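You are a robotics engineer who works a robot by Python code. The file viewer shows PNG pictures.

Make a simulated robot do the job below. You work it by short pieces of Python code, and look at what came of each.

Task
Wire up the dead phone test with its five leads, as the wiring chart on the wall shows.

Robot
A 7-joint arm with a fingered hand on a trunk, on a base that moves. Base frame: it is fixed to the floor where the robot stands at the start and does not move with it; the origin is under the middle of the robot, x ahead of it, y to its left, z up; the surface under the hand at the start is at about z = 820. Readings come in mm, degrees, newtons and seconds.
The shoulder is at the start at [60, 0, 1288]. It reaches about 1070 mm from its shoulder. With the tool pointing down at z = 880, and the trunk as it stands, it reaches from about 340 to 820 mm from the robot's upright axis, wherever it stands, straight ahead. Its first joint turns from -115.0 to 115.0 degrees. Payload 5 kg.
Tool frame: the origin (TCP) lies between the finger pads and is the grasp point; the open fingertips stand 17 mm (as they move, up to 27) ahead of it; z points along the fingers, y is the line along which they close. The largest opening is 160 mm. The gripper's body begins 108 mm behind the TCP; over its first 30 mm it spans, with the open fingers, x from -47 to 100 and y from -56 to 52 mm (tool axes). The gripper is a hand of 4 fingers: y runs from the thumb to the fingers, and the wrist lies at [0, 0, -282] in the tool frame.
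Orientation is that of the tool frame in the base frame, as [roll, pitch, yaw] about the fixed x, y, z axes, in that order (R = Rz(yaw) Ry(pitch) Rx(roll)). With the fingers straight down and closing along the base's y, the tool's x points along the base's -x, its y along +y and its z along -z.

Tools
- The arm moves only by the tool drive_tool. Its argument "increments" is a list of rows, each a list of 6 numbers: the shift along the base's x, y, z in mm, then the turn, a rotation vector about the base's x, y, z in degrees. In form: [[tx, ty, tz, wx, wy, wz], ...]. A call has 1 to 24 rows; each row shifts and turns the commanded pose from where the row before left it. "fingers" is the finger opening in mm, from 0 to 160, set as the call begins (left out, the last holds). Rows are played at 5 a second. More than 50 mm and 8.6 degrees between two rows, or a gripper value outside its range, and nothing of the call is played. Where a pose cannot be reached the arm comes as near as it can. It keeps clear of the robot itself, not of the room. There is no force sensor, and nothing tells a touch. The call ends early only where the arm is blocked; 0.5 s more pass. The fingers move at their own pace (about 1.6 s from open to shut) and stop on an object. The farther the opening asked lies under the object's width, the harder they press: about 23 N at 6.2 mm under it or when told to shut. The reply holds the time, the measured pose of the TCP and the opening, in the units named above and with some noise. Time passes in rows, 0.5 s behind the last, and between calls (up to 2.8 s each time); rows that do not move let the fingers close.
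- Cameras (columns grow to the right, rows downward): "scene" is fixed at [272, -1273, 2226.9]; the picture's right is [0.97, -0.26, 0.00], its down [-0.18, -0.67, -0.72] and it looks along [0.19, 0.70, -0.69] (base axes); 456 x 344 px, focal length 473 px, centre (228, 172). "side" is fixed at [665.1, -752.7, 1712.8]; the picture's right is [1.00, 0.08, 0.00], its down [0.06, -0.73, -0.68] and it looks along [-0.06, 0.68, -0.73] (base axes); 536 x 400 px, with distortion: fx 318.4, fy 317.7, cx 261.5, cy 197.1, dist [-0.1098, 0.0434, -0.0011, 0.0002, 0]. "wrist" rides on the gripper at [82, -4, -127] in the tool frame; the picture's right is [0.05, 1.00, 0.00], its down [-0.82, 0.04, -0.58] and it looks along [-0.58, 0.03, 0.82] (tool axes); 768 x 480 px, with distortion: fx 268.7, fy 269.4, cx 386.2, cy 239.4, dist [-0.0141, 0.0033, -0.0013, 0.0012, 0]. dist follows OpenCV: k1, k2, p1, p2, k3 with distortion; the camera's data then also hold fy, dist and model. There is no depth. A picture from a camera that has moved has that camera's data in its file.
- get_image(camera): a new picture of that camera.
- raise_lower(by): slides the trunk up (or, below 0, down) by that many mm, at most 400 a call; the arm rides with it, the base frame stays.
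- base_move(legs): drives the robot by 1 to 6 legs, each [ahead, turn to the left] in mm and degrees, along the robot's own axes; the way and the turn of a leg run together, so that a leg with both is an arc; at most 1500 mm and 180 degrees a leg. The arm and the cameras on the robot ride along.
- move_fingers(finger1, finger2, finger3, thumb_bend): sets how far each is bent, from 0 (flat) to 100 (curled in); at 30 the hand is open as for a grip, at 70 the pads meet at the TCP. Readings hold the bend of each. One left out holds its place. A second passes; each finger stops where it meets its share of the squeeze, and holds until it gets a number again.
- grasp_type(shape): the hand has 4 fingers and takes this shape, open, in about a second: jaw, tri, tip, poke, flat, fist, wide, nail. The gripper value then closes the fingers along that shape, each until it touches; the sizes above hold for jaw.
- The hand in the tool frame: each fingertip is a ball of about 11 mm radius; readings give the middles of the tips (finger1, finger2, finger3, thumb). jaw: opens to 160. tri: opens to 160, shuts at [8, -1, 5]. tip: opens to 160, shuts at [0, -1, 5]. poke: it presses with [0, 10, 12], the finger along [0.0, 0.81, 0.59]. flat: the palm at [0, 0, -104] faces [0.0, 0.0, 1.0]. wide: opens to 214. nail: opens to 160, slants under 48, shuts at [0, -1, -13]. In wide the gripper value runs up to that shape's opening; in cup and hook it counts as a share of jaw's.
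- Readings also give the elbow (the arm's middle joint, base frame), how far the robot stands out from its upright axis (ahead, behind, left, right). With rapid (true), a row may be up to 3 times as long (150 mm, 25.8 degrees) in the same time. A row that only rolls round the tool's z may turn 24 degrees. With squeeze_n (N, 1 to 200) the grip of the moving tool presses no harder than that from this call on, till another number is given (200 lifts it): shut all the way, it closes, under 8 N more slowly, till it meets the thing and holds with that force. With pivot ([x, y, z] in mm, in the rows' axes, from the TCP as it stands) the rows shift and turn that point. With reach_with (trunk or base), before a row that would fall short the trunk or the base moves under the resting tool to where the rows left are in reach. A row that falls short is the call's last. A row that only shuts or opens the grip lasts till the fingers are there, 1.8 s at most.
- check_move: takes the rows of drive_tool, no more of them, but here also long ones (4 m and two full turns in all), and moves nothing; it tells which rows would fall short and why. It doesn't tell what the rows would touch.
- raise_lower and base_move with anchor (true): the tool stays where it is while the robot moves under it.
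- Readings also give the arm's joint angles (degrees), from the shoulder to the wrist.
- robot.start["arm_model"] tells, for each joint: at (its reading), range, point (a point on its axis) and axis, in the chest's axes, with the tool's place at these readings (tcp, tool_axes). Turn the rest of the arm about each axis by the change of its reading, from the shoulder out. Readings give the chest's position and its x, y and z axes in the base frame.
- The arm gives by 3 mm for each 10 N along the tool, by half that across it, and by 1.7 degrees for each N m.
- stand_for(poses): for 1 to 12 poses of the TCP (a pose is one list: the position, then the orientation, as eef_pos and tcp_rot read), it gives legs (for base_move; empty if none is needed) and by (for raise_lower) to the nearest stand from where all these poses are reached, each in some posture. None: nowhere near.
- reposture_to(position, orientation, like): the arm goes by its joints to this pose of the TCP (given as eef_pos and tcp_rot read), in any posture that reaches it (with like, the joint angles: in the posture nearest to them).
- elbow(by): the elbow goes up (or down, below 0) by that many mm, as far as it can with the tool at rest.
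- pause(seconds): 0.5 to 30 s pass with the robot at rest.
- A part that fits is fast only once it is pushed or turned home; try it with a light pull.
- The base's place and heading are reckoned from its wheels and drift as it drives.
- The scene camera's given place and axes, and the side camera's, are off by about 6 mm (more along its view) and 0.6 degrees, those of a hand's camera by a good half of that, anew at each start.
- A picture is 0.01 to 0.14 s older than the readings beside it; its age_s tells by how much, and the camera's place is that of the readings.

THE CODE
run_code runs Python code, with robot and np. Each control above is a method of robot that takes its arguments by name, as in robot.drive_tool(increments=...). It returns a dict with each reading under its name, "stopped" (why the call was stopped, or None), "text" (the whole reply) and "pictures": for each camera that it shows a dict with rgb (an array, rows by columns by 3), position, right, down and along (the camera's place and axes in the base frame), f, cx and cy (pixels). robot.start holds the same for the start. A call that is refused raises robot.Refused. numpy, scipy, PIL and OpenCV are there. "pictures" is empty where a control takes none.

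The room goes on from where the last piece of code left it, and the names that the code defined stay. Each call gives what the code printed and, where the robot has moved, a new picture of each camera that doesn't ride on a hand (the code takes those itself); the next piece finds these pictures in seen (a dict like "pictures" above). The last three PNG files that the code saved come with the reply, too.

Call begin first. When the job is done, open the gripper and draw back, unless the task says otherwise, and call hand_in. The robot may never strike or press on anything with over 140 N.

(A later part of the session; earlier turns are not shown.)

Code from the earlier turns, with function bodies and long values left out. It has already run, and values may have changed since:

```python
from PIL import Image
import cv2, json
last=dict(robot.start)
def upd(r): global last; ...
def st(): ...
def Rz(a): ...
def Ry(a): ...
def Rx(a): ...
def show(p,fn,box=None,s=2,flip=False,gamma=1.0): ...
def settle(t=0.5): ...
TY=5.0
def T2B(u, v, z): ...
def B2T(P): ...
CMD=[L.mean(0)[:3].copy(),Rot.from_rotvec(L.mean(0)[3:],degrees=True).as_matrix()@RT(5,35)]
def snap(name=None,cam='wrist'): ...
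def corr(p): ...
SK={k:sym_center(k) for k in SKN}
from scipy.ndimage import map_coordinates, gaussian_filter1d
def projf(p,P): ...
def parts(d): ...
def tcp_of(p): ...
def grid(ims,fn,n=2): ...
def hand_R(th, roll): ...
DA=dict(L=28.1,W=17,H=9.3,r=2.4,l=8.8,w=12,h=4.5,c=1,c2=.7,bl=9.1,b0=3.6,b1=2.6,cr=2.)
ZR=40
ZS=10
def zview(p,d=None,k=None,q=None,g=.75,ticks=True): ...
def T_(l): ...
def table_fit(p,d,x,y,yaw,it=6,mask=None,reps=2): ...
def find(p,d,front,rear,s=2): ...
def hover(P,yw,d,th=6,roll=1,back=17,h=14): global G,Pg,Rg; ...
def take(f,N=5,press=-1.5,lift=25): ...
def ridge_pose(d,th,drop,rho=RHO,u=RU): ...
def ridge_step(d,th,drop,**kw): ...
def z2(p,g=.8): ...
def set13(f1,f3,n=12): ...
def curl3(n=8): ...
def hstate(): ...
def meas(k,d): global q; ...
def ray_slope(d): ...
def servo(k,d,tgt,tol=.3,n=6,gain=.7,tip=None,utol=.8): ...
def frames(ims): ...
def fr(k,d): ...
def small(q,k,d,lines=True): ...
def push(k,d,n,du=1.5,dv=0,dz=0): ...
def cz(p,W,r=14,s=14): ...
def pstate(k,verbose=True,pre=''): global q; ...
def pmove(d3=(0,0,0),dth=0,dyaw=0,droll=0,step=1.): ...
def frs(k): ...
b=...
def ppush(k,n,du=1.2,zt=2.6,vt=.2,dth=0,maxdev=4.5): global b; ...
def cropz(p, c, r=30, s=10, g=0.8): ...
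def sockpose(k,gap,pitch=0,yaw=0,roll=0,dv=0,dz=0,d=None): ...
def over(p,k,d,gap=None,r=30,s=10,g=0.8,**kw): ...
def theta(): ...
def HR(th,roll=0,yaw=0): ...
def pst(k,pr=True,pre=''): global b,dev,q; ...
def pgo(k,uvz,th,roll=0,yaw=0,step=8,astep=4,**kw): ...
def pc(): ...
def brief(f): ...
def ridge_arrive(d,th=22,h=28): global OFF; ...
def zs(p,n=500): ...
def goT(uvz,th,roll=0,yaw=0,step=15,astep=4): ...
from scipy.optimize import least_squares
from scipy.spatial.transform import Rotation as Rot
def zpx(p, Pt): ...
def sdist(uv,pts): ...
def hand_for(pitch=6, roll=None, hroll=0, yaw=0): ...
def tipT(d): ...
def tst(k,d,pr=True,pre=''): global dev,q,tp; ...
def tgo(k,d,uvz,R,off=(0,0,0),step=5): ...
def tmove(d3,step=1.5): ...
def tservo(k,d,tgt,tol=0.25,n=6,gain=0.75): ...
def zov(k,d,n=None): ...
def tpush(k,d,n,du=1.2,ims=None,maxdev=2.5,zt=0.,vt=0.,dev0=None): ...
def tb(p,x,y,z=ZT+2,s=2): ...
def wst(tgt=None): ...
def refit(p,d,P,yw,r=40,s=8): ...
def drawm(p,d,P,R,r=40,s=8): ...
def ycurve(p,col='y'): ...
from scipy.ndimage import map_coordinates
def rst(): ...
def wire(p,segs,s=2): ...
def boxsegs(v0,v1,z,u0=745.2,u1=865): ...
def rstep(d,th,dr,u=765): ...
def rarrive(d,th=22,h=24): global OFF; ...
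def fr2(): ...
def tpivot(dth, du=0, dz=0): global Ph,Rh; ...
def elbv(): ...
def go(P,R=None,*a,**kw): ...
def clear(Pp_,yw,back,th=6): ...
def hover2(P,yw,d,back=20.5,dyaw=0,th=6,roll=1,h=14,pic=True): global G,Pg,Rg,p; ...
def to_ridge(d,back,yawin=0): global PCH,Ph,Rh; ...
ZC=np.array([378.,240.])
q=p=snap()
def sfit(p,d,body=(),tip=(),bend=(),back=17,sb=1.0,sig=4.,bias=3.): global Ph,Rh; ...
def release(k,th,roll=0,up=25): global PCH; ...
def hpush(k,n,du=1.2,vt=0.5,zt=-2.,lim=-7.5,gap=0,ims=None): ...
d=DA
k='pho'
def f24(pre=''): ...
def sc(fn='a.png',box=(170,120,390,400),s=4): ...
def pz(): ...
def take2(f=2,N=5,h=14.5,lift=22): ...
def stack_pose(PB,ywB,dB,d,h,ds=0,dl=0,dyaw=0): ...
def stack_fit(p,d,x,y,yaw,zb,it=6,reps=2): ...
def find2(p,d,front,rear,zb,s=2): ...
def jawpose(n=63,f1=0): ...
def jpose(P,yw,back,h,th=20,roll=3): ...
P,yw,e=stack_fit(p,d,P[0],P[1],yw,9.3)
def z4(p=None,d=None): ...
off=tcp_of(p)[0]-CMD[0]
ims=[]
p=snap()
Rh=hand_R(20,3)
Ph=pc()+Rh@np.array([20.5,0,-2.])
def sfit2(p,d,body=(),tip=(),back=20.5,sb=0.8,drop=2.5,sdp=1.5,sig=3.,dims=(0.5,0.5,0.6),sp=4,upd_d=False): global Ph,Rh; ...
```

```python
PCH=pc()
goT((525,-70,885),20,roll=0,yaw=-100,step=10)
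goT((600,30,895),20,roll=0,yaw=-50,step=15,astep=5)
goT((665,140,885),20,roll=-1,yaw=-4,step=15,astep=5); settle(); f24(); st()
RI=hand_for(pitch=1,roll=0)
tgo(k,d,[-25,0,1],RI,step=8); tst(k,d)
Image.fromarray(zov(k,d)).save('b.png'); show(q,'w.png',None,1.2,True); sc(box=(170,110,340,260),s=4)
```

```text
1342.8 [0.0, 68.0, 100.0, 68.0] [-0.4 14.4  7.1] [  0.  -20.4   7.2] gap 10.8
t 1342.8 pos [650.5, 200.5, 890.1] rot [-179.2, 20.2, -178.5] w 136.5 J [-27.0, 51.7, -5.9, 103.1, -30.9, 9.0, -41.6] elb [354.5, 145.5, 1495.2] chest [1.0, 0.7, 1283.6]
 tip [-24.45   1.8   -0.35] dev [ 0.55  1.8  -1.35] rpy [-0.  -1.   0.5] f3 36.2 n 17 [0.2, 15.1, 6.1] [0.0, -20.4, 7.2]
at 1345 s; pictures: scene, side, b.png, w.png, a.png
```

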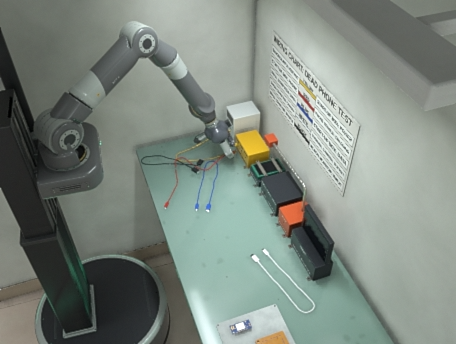

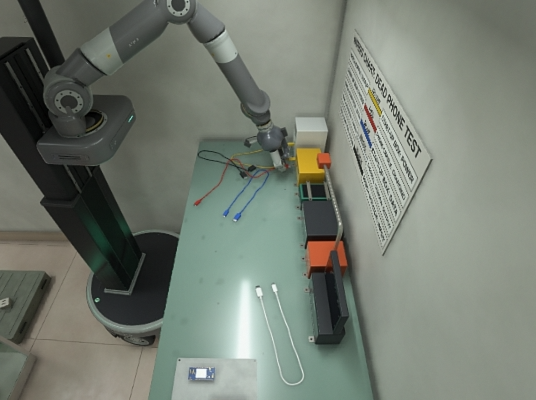

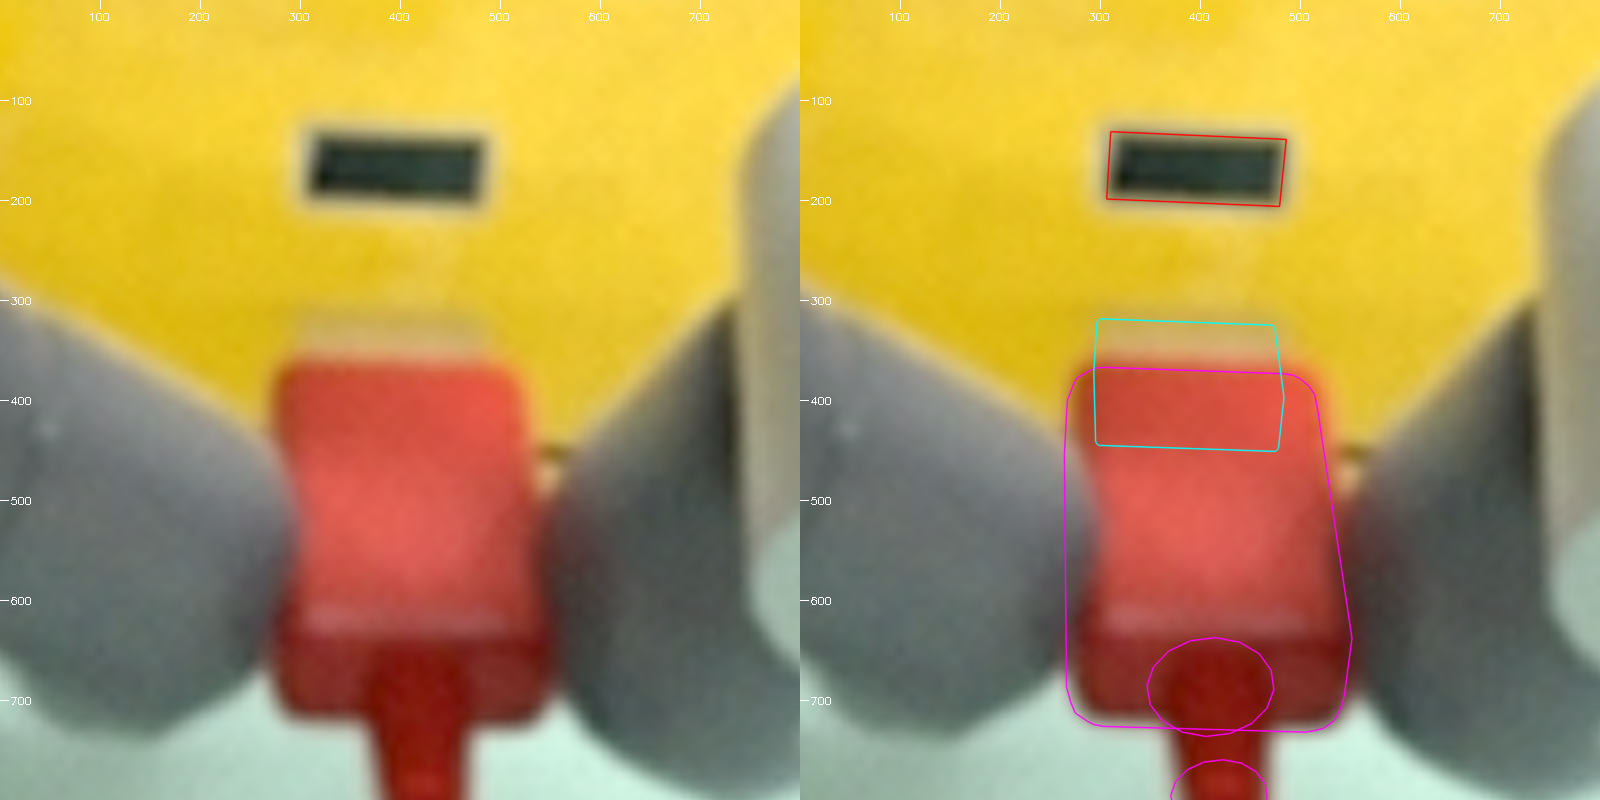

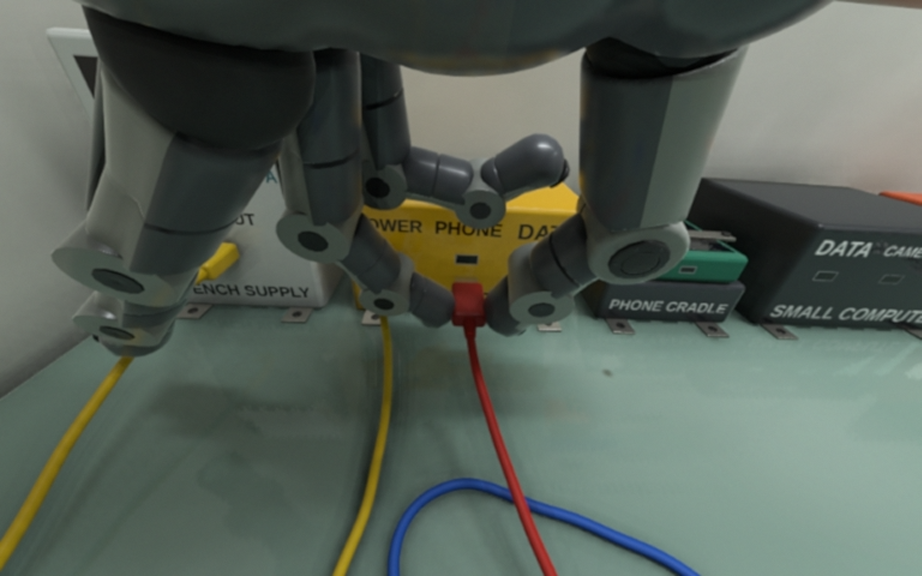

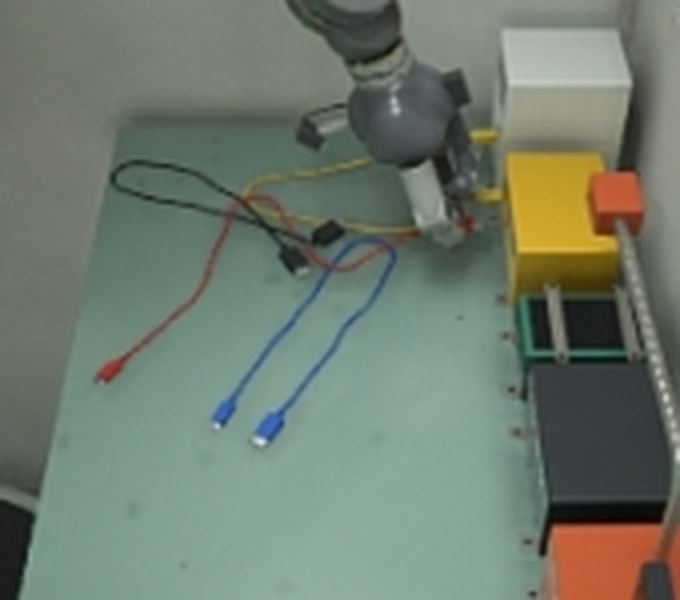

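```python
sfit2(q,d,body=[(330,360),(400,362),(470,365),(283,372),(515,378),(272,420),(528,420),(535,460),(330,719),(500,727),(277,690),(551,695)],tip=[(299,340),(485,345),(340,313),(440,317)],back=20.9,drop=1.4,dims=(.1,.1,.1))
RI=hand_for(pitch=1,roll=0)
tgo(k,d,[-8,0,0],RI,off=dev,step=5); tservo(k,d,[-2.5,0,0])
Image.fromarray(zov(k,d)).save('b.png'); show(q,'w.png',None,1.2,True)
```

```text
res [-0.  1.  1. -1.  0. -0.  0.  1. -1.  1.  0. -1.  2.  0. -1. -0.] sd [0.64 0.1  0.42 1.2  0.56 0.36 0.09 0.09 0.1 ] dims {'W': np.float64(16.08), 'H': np.float64(8.61), 'L': np.float64(27.83)}
shoulder rel pinch [20.89 -0.34 -0.88] hand tilt,roll,yaw rel plug [21.35 -2.93 -4.04]
servo 5 tip [-2.41  0.03  0.  ] dev [ 1.38  1.83 -1.38] rpy [ 0.3 -0.8  0.7] f3 16.8 n 14 [0.2, 15.1, 6.1] [0.0, -20.4, 7.2]
at 1352 s; pictures: scene, side, b.png, w.png
```

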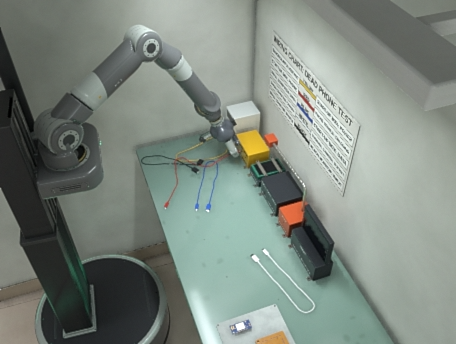

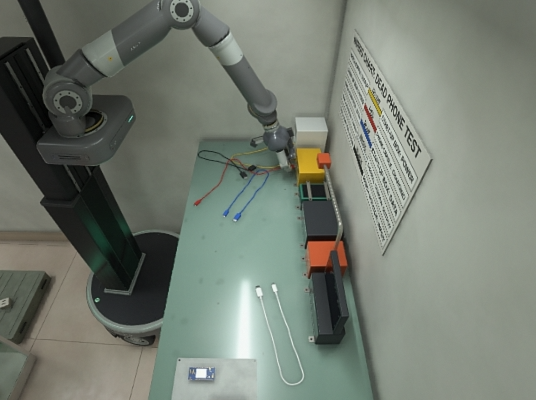

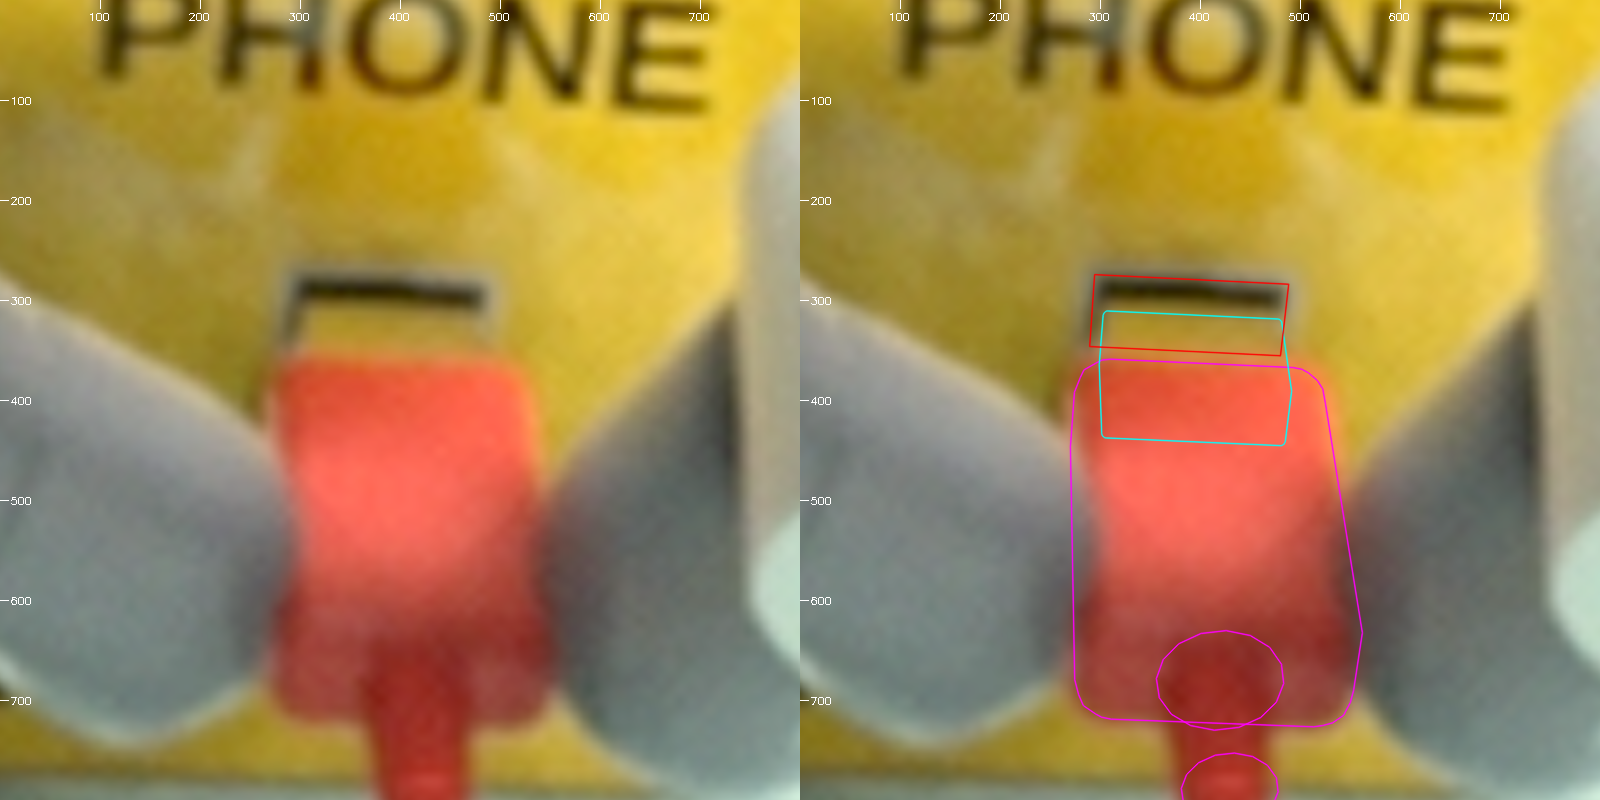

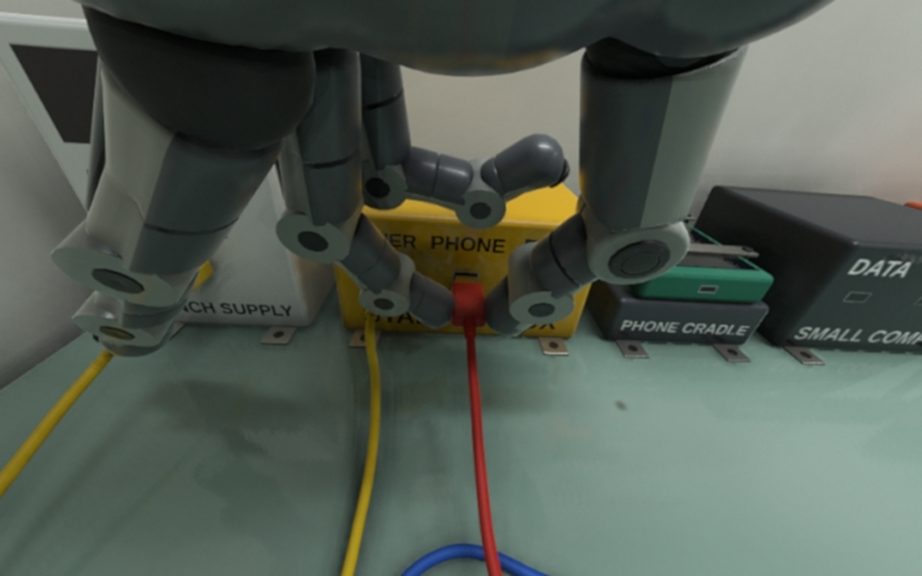

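```python
ims=[]; dev0=dev.copy()
tpush(k,d,7,du=1.2,ims=ims,maxdev=2.2,vt=0.15,zt=0,dev0=dev0)
grid(ims,'a.png',4)
```

```text
tip [-1.7   0.14 -0.24] dev [ 0.9   1.87 -1.62] rpy [ 0.3 -0.8  0.7] f3 16.1 n 15 [0.2, 15.1, 6.1] [0.0, -20.4, 7.2]
 tip [-0.7  -0.08 -0.49] dev [ 0.69  1.64 -2.02] rpy [ 0.3 -0.8  0.7] f3 15.2 n 15 [0.2, 15.1, 6.1] [0.0, -20.4, 7.2]
 tip [0.26 0.52 0.28] dev [ 0.46  2.1  -1.54] rpy [ 0.3 -0.8  0.6] f3 15.0 n 14 [0.2, 15.1, 6.1] [0.0, -20.4, 7.2]
 tip [1.37 0.14 0.15] dev [ 0.36  1.95 -1.5 ] rpy [ 0.3 -0.7  0.7] f3 14.2 n 14 [0.2, 15.1, 6.1] [0.0, -20.4, 7.2]
 tip [ 2.08 -0.23  0.01] dev [-0.13  1.57 -1.55] rpy [ 0.3 -0.7  0.7] f3 13.6 n 14 [0.2, 15.1, 6.1] [0.0, -20.4, 7.2]
 tip [ 2.59  0.15 -0.08] dev [-0.81  1.73 -1.63] rpy [ 0.3 -0.7  0.6] f3 13.2 n 12 [0.2, 15.1, 6.1] [0.0, -20.4, 7.2]
 tip [ 3.72  0.49 -0.06] dev [-0.88  2.07 -1.66] rpy [ 0.3 -0.7  0.7] f3 12.5 n 12 [0.2, 15.1, 6.1] [0.0, -20.4, 7.2]
at 1359 s; pictures: scene, side, a.png
```

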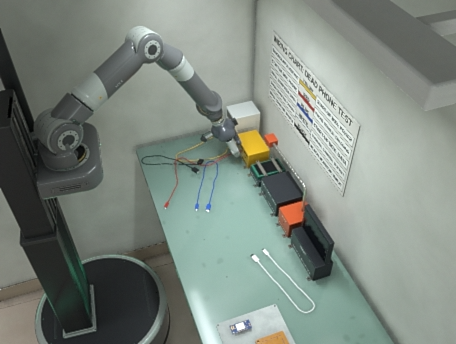

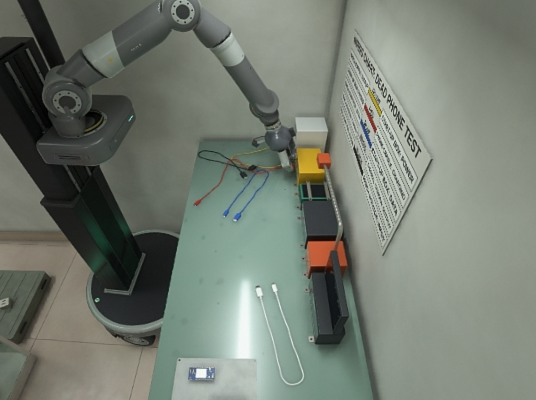

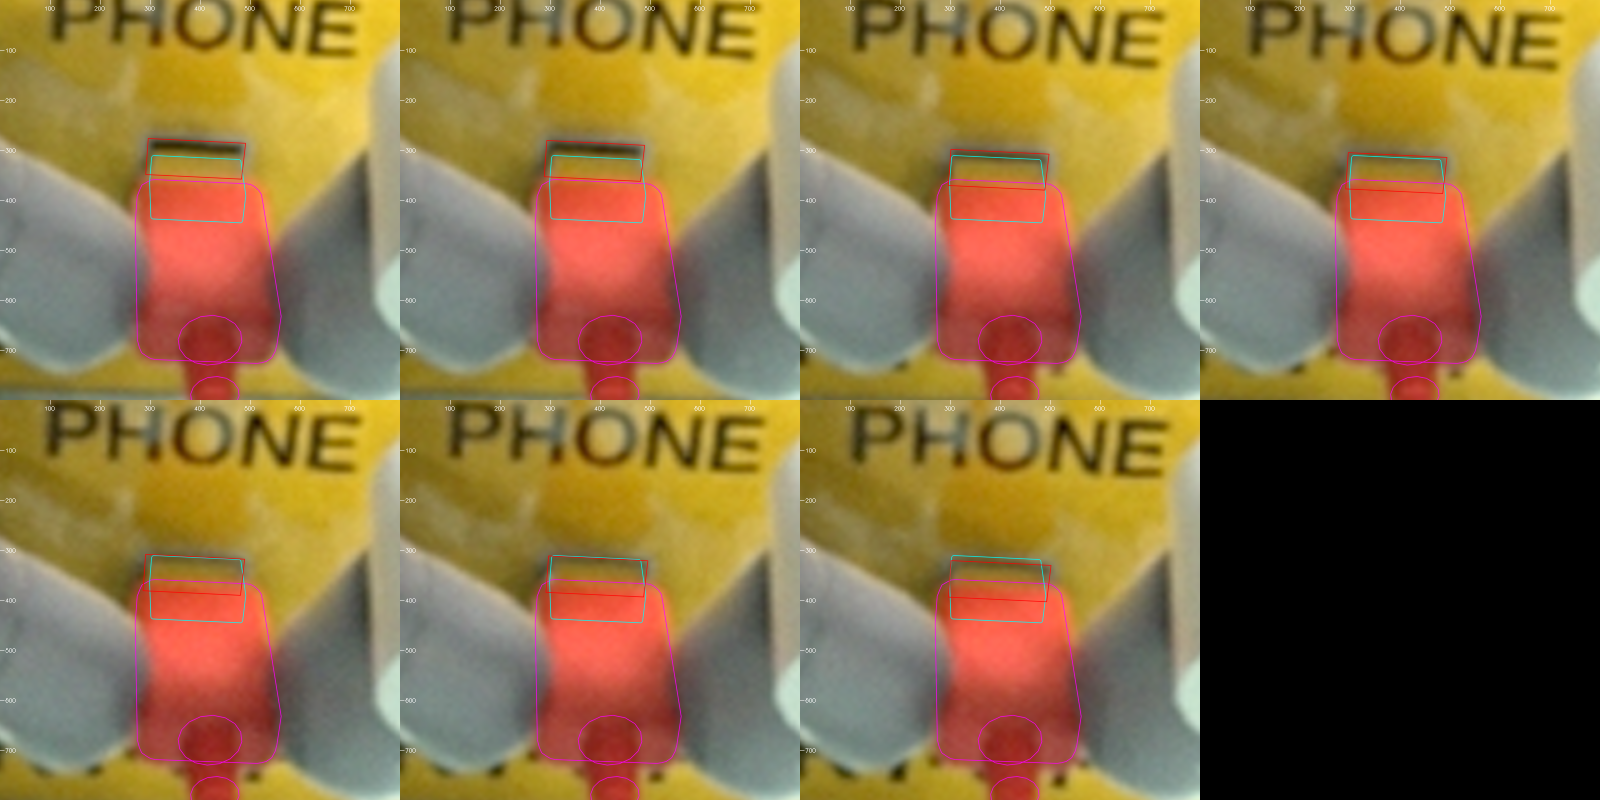

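```python
ims=[]
tpush(k,d,4,du=1.3,ims=ims,maxdev=6.5,vt=0.15,zt=0,dev0=dev0)
grid(ims,'a.png',4)
```

```text
tip [ 4.16  0.16 -0.1 ] dev [-1.74  1.94 -1.73] rpy [ 0.3 -0.7  0.7] f3 12.2 n 12 [0.2, 15.1, 6.1] [0.0, -20.4, 7.2]
go err [-3.27  2.48 -2.34] [0.26 0.23 0.62]
 tip [ 4.83  0.17 -0.06] dev [-2.37  1.96 -1.75] rpy [ 0.3 -0.6  0.7] f3 11.8 n 12 [0.2, 15.1, 6.1] [0.0, -20.4, 7.2]
 tip [ 9.39 -0.12 -0.17] dev [ 0.89  1.68 -1.9 ] rpy [ 0.3 -0.8  0.7] f3 9.4 n 12 [-0.1, 18.3, 8.7] [0.1, -15.6, 4.8]
go err [ 0.25  3.4  -2.58] [0.26 0.03 0.62]
 tip [10.34  0.53 -0.52] dev [ 0.54  2.16 -2.35] rpy [ 0.3 -0.5  0.7] f3 8.6 n 11 [0.2, 17.5, 6.6] [-0.4, -17.1, 5.1]
at 1363 s; pictures: scene, side, a.png
```

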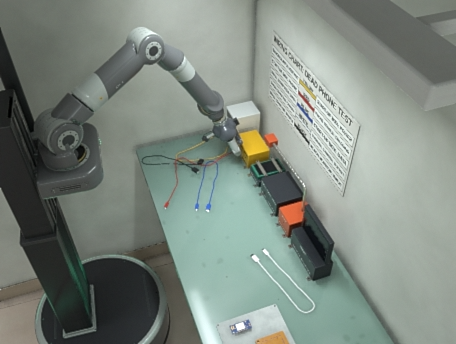

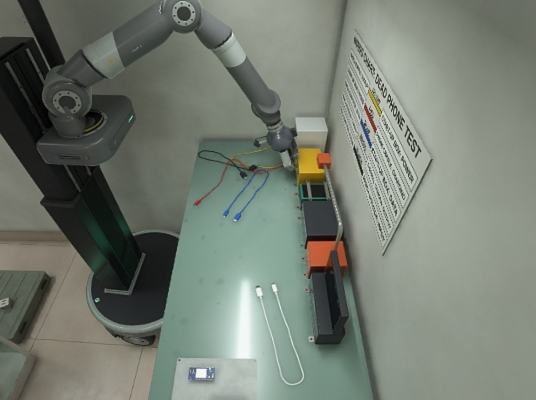

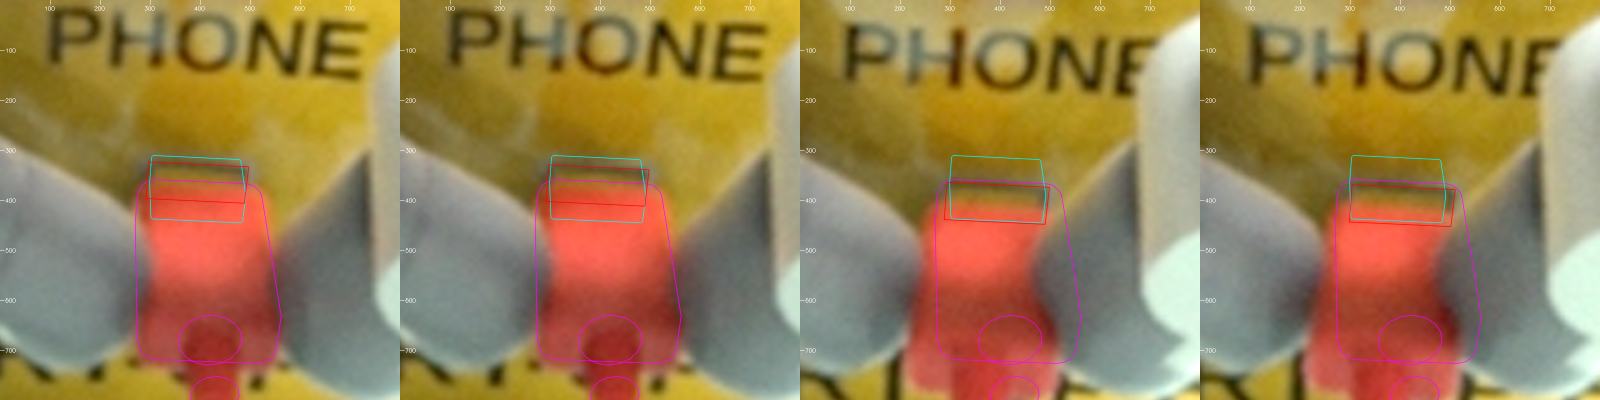

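```python
tst(k,d); f24()
ZC0=list(ZC); 
im=zview(q,None,k,q); im0=zview(q)
Image.fromarray(np.hstack([im0,im])).save('b.png')
o=cropz(q,projf(q,T2B(*(SK[k]+[-15,0,0]))[None])[0],50,8,0.7)[0]; Image.fromarray(o).save('a.png')
```

```text
tip [10.34  0.52 -0.52] dev [ 0.53  2.16 -2.35] rpy [ 0.3 -0.5  0.7] f3 8.6 n 11 [0.2, 17.5, 6.6] [-0.4, -17.1, 5.1]
 1363.4 [0.0, 66.0, 100.0, 69.0] [ 0.2 17.5  6.6] [ -0.4 -17.1   5.1] gap 10.6
at 1363 s; pictures: b.png, a.png
```

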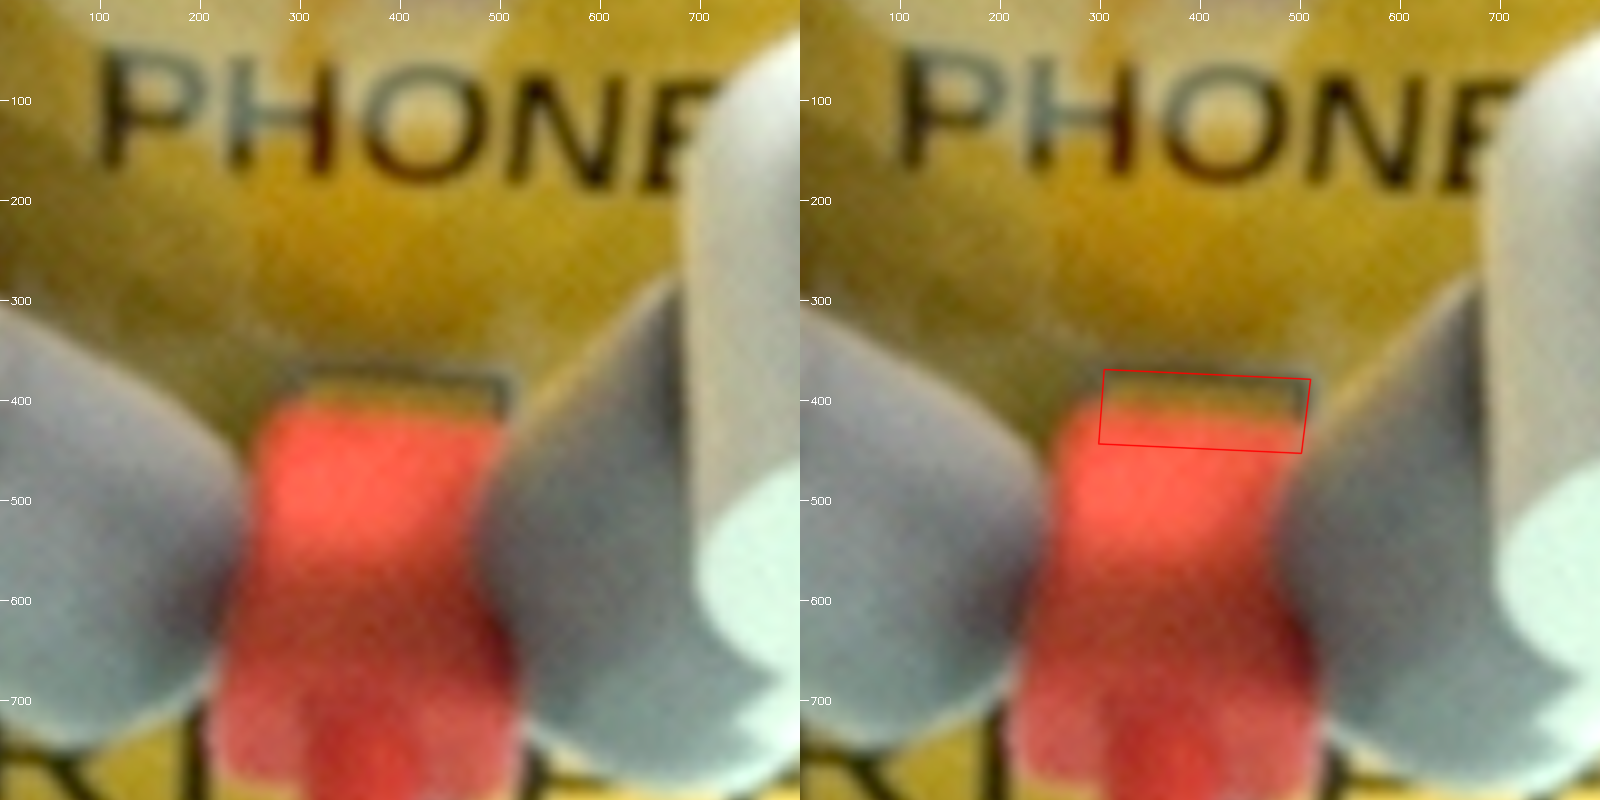

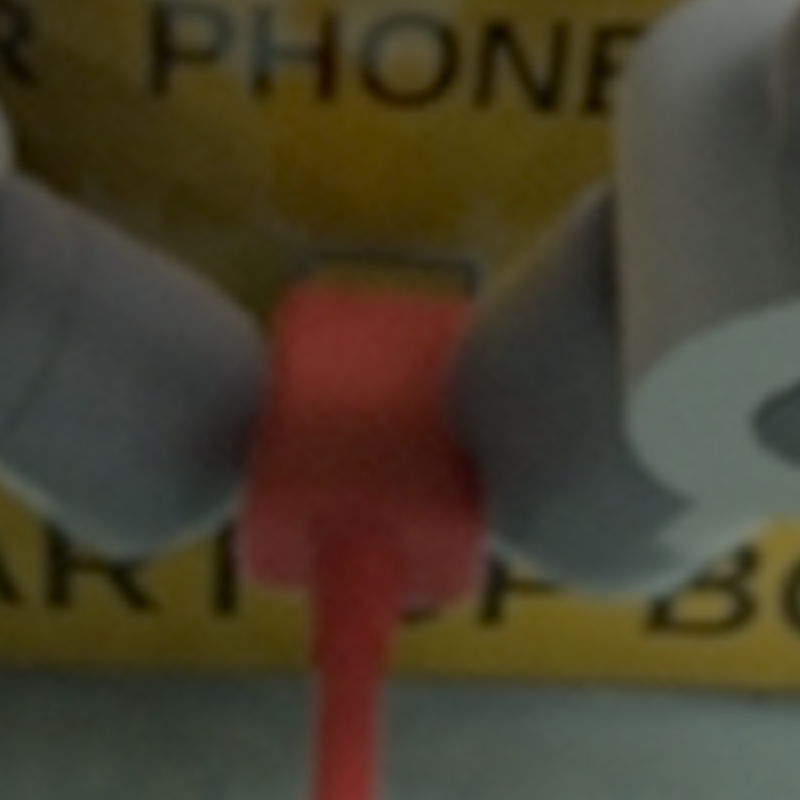

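```python
def gfit(q,k,d,body,sig=3.,g0=4.):
    B=parts(d)[0]
    def fun(x):
        P,R=sockpose(k,x[0],pitch=x[1],yaw=x[2],roll=x[3],dv=x[4],dz=x[5])
        uv=(ZC+ZR-projf(q,B@R.T+P))*ZS
        return np.r_[sdist(uv,body)/sig,x[1]/5,x[2]/5,x[3]/4,x[4]/.3,x[5]/.3,(x[0]-g0)/10]
    s=least_squares(fun,[g0,0,0,0,0,0]); sd=np.sqrt(np.diag(np.linalg.inv(s.jac.T@s.jac)))
    print('gap,pitch,yaw,roll,dv,dz',s.x.round(2),'sd',sd.round(2),'res',(s.fun[:-6]*sig).round(0)); return s.x
x=gfit(q,k,d,[(330,405),(400,412),(470,420),(272,413),(255,470),(210,720),(260,781),(290,785),(450,797),(521,730)])
P_,R_=tcp_of(q); print('pinch',(np.array(B2T(P_+R_@pc()))-SK[k]).round(1))
Image.fromarray(np.hstack([over(q,k,d,x[0],r=30,s=9,pitch=x[1],yaw=x[2],roll=x[3],dv=x[4],dz=x[5]),over(q,k,d,0,r=30,s=9)])).save('a.png')
```

```text
gap,pitch,yaw,roll,dv,dz [ 5.94  0.   -5.45 -0.41  0.41  0.41] sd [0.61 0.77 0.43 1.22 0.18 0.28] res [ 2.  1. -0.  2.  1.  7.  1.  2. -2.  8.]
pinch [-19.3   3.4   0.8]
at 1363 s; pictures: a.png
```

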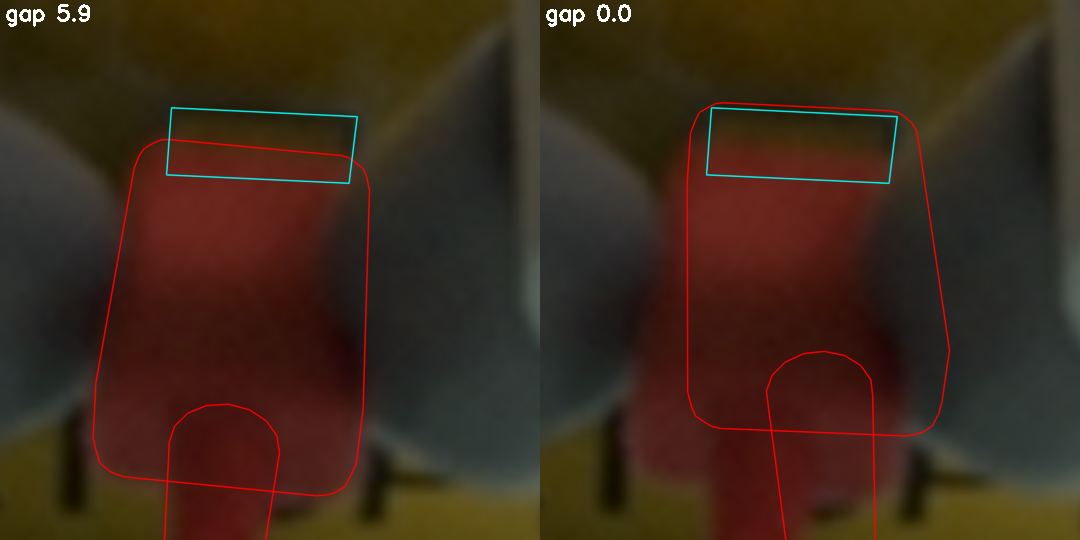

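```python
PCH=pc(); FREE=np.array([1.0,1.9,-1.6]); ims=[]
pst(k)
tmove([0,-2.3,0]); pst(k); ims.append(over(q,k,d,5.9,r=30,s=6))
for i in range(3):
    tmove([-1.0,0,0]); pst(k); ims.append(over(q,k,d,5.9,r=30,s=6))
Image.fromarray(np.hstack(ims)).save('a.png')
```

```text
pinch [-19.3   3.4   0.8] dev-free [-0.49 -0.09 -0.47] n 11 [0.2, 17.5, 6.6] [-0.4, -17.1, 5.1]
 pinch [-19.32   1.68   0.78] dev-free [-0.51  0.49 -0.49] n 12 [0.2, 17.5, 6.6] [-0.4, -17.1, 5.1]
 pinch [-19.79   0.9    1.06] dev-free [ 0.02 -0.29 -0.2 ] n 12 [0.2, 17.5, 6.6] [-0.4, -17.1, 5.1]
 pinch [-20.58   0.54   0.73] dev-free [ 0.23 -0.65 -0.53] n 12 [0.2, 17.5, 6.6] [-0.4, -17.1, 5.1]
go err [-0.26  2.06 -4.08] [0.26 0.03 0.72]
 pinch [-21.73   1.25   0.74] dev-free [ 0.08  0.06 -0.53] n 12 [0.2, 17.5, 6.6] [-0.4, -17.1, 5.1]
at 1368 s; pictures: scene, side, a.png
```

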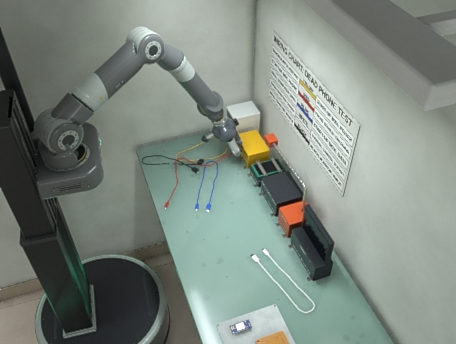

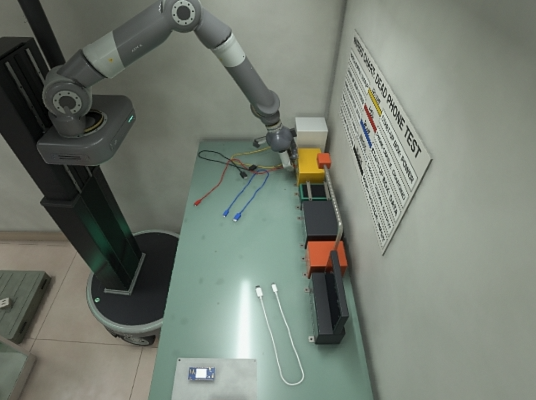

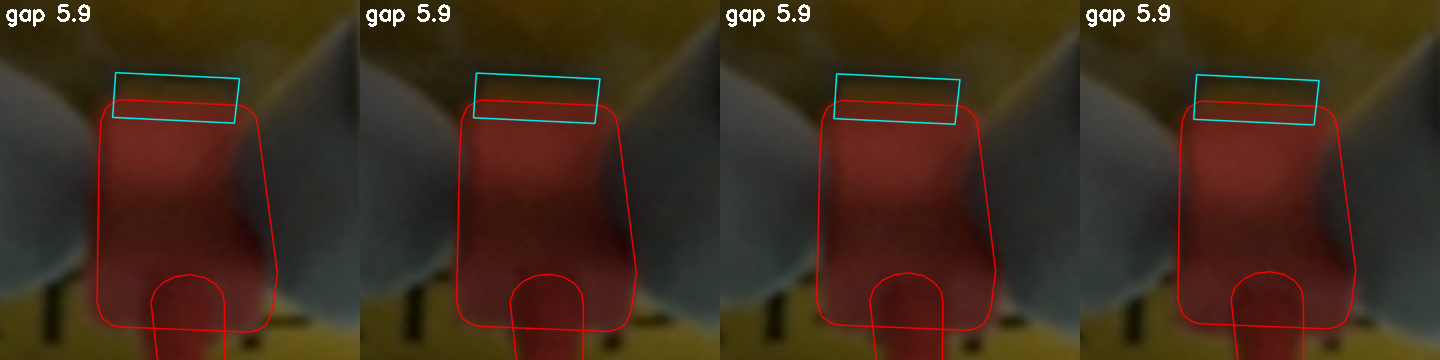

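```python
def chroma(rgb,col):
    r,g_,b_=[rgb[...,i].astype(float) for i in range(3)]; s=r+g_+b_+30
    return {'r':(r-g_)/s,'b':(b_-r)/s,'w':s/765,'k':-s/765}[col]
def gapm(q,k,d,col='r',rng=(-3,14),ret=False):
    gs=np.arange(rng[0],rng[1],.1); vs=np.linspace(-d['w']/2+2,d['w']/2-2,7)
    W=np.array([[T2B(*(SK[k]+[-g-.6,v,d['H']/2])) for v in vs] for g in gs])
    uv=projf(q,W.reshape(-1,3)); im=q['rgb'].astype(float)
    c=np.stack([map_coordinates(im[...,i],[uv[:,1],uv[:,0]],order=1) for i in range(3)],-1).reshape(len(gs),len(vs),3).mean(1)
    y=gaussian_filter1d(chroma(c,col),4); g=np.gradient(y); i=np.argmax(g); w=np.clip(g-.6*g[i],0,None)*(abs(gs-gs[i])<2.5)
    return (gs,y) if ret else round(float((gs*w).sum()/w.sum()),2)
print('gap now',gapm(q,k,d)); COL='r'
def gst(pre=''):
    pst(k,pr=False); f=np.array(last['fingertips'])
    print(pre,'gap',gapm(q,k,d,COL),'pinch',b.round(1),'dev',(dev-FREE).round(1),'y',f[1,1],f[3,1],'z',f[1,2],f[3,2])
tmove([0,-0.6,0]); gst()
for i in range(4): tmove([1.0,0,0]); gst()
for dv,dz in [(0,.8),(0,-1.6),(0,.8),(.8,0),(-1.6,0),(.8,0)]: tmove([0,dv,dz]); gst('%g %g'%(dv,dz))
Image.fromarray(zview(q,None,k,q)[200:,100:700]).save('a.png')
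```

```text
gap now 7.42
go err [-0.11  2.16 -3.78] [0.26 0.03 0.62]
 gap 7.58 pinch [-21.8   0.6   0.5] dev [ 0.   0.  -0.7] y 17.5 -17.1 z 6.6 5.1
 gap 6.31 pinch [-20.6   0.6   1.4] dev [ 0.3 -0.   0.2] y 17.5 -17.1 z 6.6 5.1
go err [ 0.59  2.58 -3.38] [0.17 0.13 0.58]
 gap 6.5 pinch [-19.3   0.4   1.4] dev [ 0.6 -0.2  0.2] y 17.5 -17.1 z 6.6 5.1
go err [-0.2   2.59 -3.38] [0.17 0.13 0.58]
 gap 6.46 pinch [-18.9   0.5   1.4] dev [-0.1 -0.1  0.2] y 17.5 -17.1 z 6.6 5.1
 gap 6.59 pinch [-17.6   0.3   1.5] dev [ 0.2 -0.2  0.2] y 17.5 -17.1 z 6.6 5.1
0 0.8 gap 5.97 pinch [-17.3   0.4   2.3] dev [ 0.5 -0.2  0.3] y 17.5 -17.1 z 6.6 5.1
0 -1.6 gap 7.04 pinch [-17.6   0.    0.6] dev [ 0.2 -0.6  0.1] y 17.5 -17.1 z 6.6 5.1
0 0.8 gap 6.59 pinch [-17.2   0.1   1.3] dev [ 0.6 -0.5  0. ] y 17.5 -17.1 z 6.6 5.1
0.8 0 gap 6.61 pinch [-17.4   0.3   1.2] dev [ 0.4 -1.1 -0. ] y 17.5 -17.1 z 6.6 5.1
-1.6 0 gap 6.58 pinch [-17.3  -0.3   1.2] dev [ 0.5 -0.  -0.1] y 17.5 -17.1 z 6.6 5.1
0.8 0 gap 6.38 pinch [-17.6   0.    1.8] dev [ 0.2 -0.6  0.6] y 17.5 -17.1 z 6.6 5.1
at 1379 s; pictures: scene, side, a.png
```

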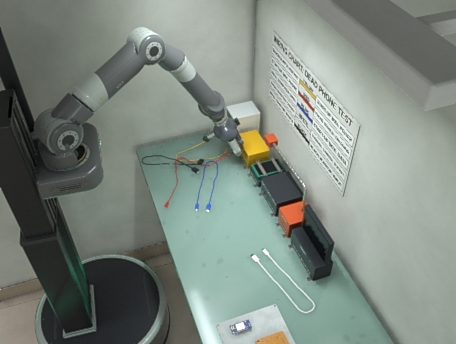

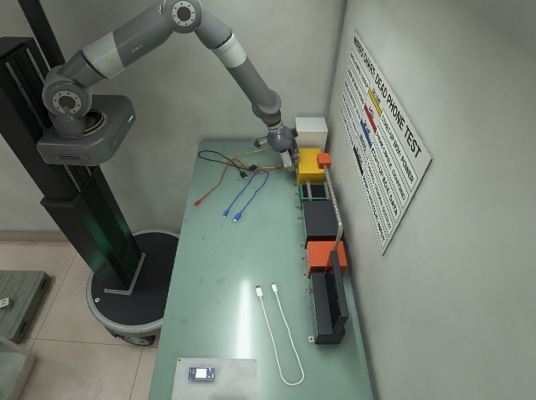

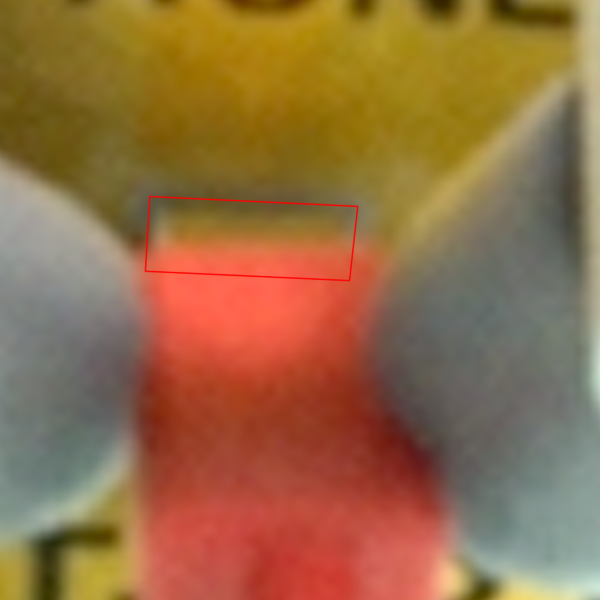

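```python
ZC=np.array([378,228]) if isinstance(ZC,np.ndarray) else [378,228]
gst(); f24()
P_,R_=tcp_of(q); f=np.array(last['fingertips'])
for i in (1,3): print((np.array(B2T(P_+R_@f[i]))-SK[k]).round(1))
Image.fromarray(np.hstack([zview(q),zview(q,None,k,q)])).save('a.png')
```

```text
gap 6.4 pinch [-17.6   0.    1.8] dev [ 0.2 -0.6  0.6] y 17.5 -17.1 z 6.6 5.1
 1379.1 [0.0, 66.0, 100.0, 69.0] [ 0.2 17.5  6.6] [ -0.4 -17.1   5.1] gap 10.6
[-16.6  16.2   0.3]
[-18.6 -18.2   3.5]
at 1379 s; pictures: a.png
```

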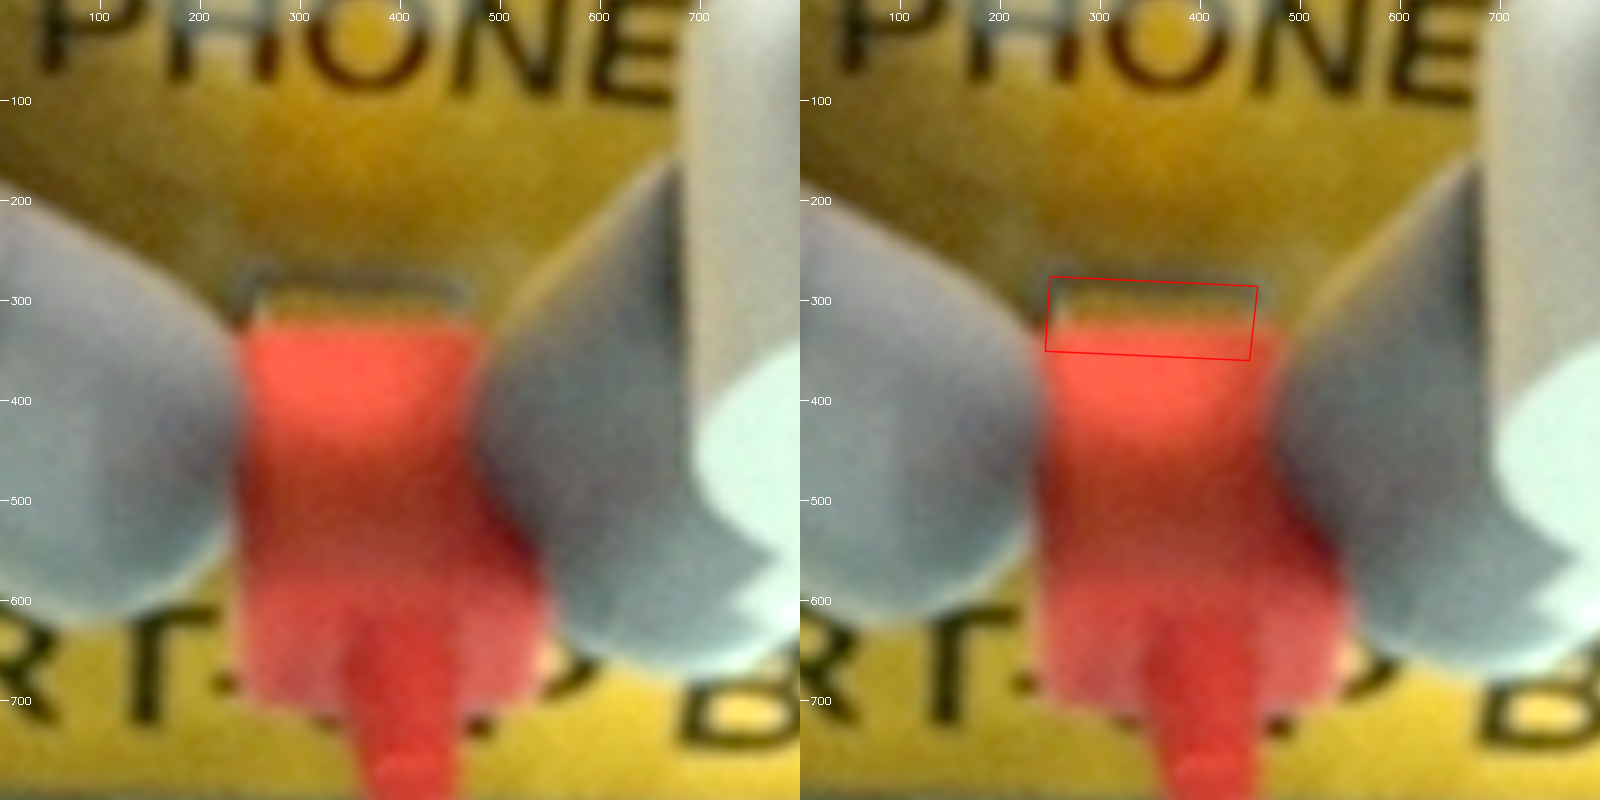

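```python
x=gfit(q,k,d,[(290,323),(360,326),(440,330),(235,560),(237,660),(255,700),(300,712),(490,712),(528,692),(542,630)],g0=6)
Image.fromarray(over(q,k,d,x[0],r=30,s=9,pitch=x[1],yaw=x[2],roll=x[3],dv=x[4],dz=x[5])).save('a.png')
Pp_,Rp_=sockpose(k,x[0],pitch=x[1],yaw=x[2],roll=x[3],dv=x[4],dz=x[5])
for i in (1,3): print((Rp_.T@(P_+R_@f[i]-Pp_)).round(1))
```

```text
gap,pitch,yaw,roll,dv,dz [ 5.93 -0.09  2.54  0.58 -0.03  0.1 ] sd [0.6  0.82 0.61 1.17 0.27 0.28] res [ 1.  1. -1. -1.  2. -0.  2. -2.  0.  2.]
[-9.9 17.   0. ]
[-13.5 -17.3   3.6]
at 1379 s; pictures: a.png
```

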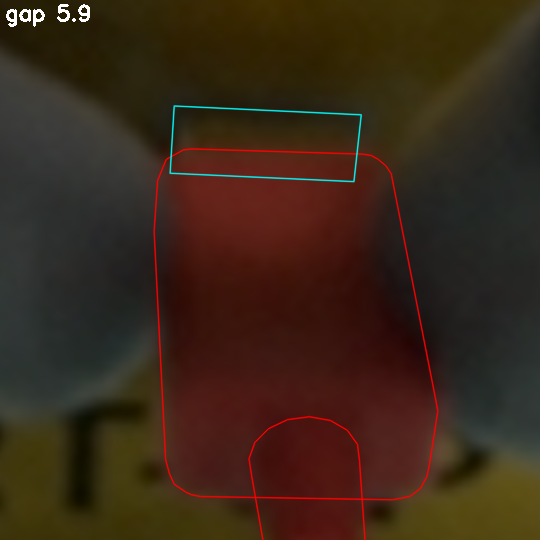

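```python
def hturn(droll=0,dyaw=0,dth=0,d3=(0,0,0)):
    pc_=pc(); P,R=CMD; W=P+R@pc_
    Rn=Rz(TY+dyaw)@Rx(droll)@Ry(-dth)@Rz(-TY)@R
    go(W+T2B(*d3)-Rn@pc_,Rn,step=1.0,astep=1.5); settle()
def balls():
    P_,R_=tcp_of(q); f=np.array(last['fingertips'])
    print('   balls',[(np.array(B2T(P_+R_@f[i]))-SK[k]).round(1) for i in (1,3)])
ims=[]
hturn(droll=5,dyaw=3,d3=(0,0.3,-1.8)); gst(); balls(); ims.append(z4(q))
upd(robot.move_fingers(finger2=70,thumb_bend=70)); f24(); gst(); balls(); ims.append(z4(q))
Image.fromarray(np.hstack(ims)).save('a.png')
```

```text
gap 8.56 pinch [-17.6   0.1  -0.9] dev [ 0.2 -0.8 -0.4] y 17.5 -17.1 z 6.6 5.1
   balls [array([-17.3,  16.4,  -1.1]), array([-17.8, -18.3,  -0.8])]
 1382.4 [0.0, 64.0, 100.0, 70.0] [ 0.2 21.  10.1] [ -0.2 -11.8   4.2] gap 9.3
 gap 8.14 pinch [-18.   -2.2  -0.5] dev [-0.2 -3.1  0.1] y 21.0 -11.8 z 10.1 4.2
   balls [array([-16.4,  17.7,  -3.7]), array([-18.8, -15.3,   0.6])]
at 1382 s; pictures: scene, side, a.png
```

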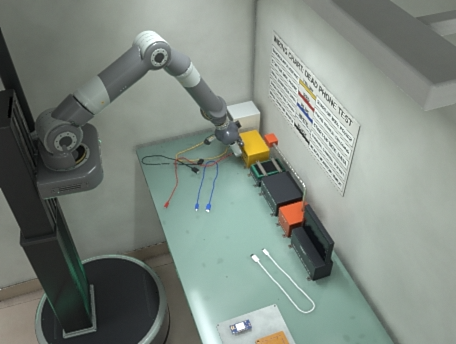

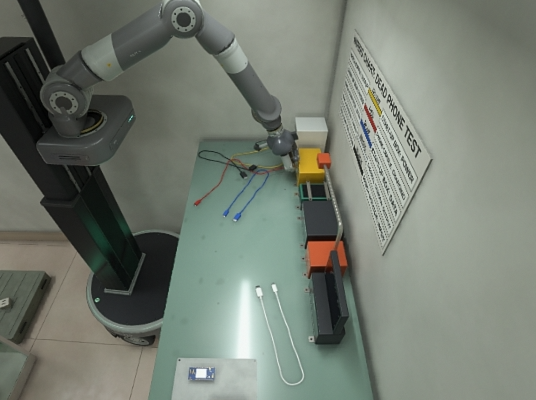

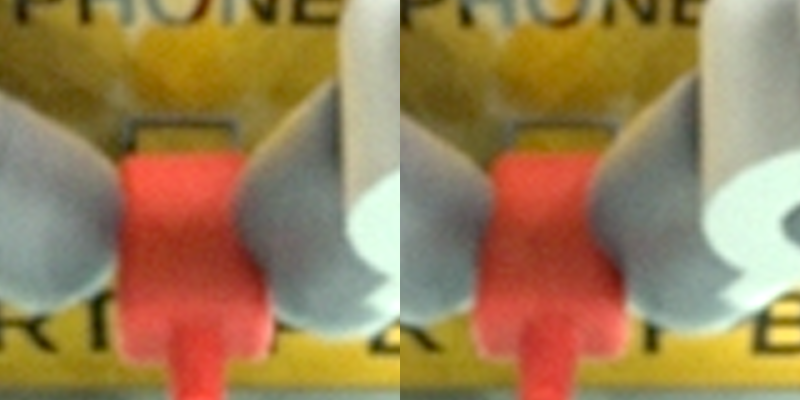

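```python
ims=[]
PCH=pc(); print(PCH); gst()
hturn(droll=3,d3=(0,-2.8,2.0)); gst(); balls(); ims.append(zview(q,None,k,q)[150:,50:650])
Image.fromarray(np.hstack(ims)).save('a.png')
```

```text
[0.   5.6  7.15]
 gap 8.29 pinch [-17.6   2.2  -1.5] dev [-0.2 -3.1  0.1] y 21.0 -11.8 z 10.1 4.2
 gap 7.68 pinch [-17.9   1.5  -0.1] dev [-0.6 -1.  -0.5] y 21.1 -10.5 z 10.9 4.1
   balls [array([-16.4,  17.3,  -2.1]), array([-19.4, -14.7,   1.1])]
at 1384 s; pictures: scene, side, a.png
```

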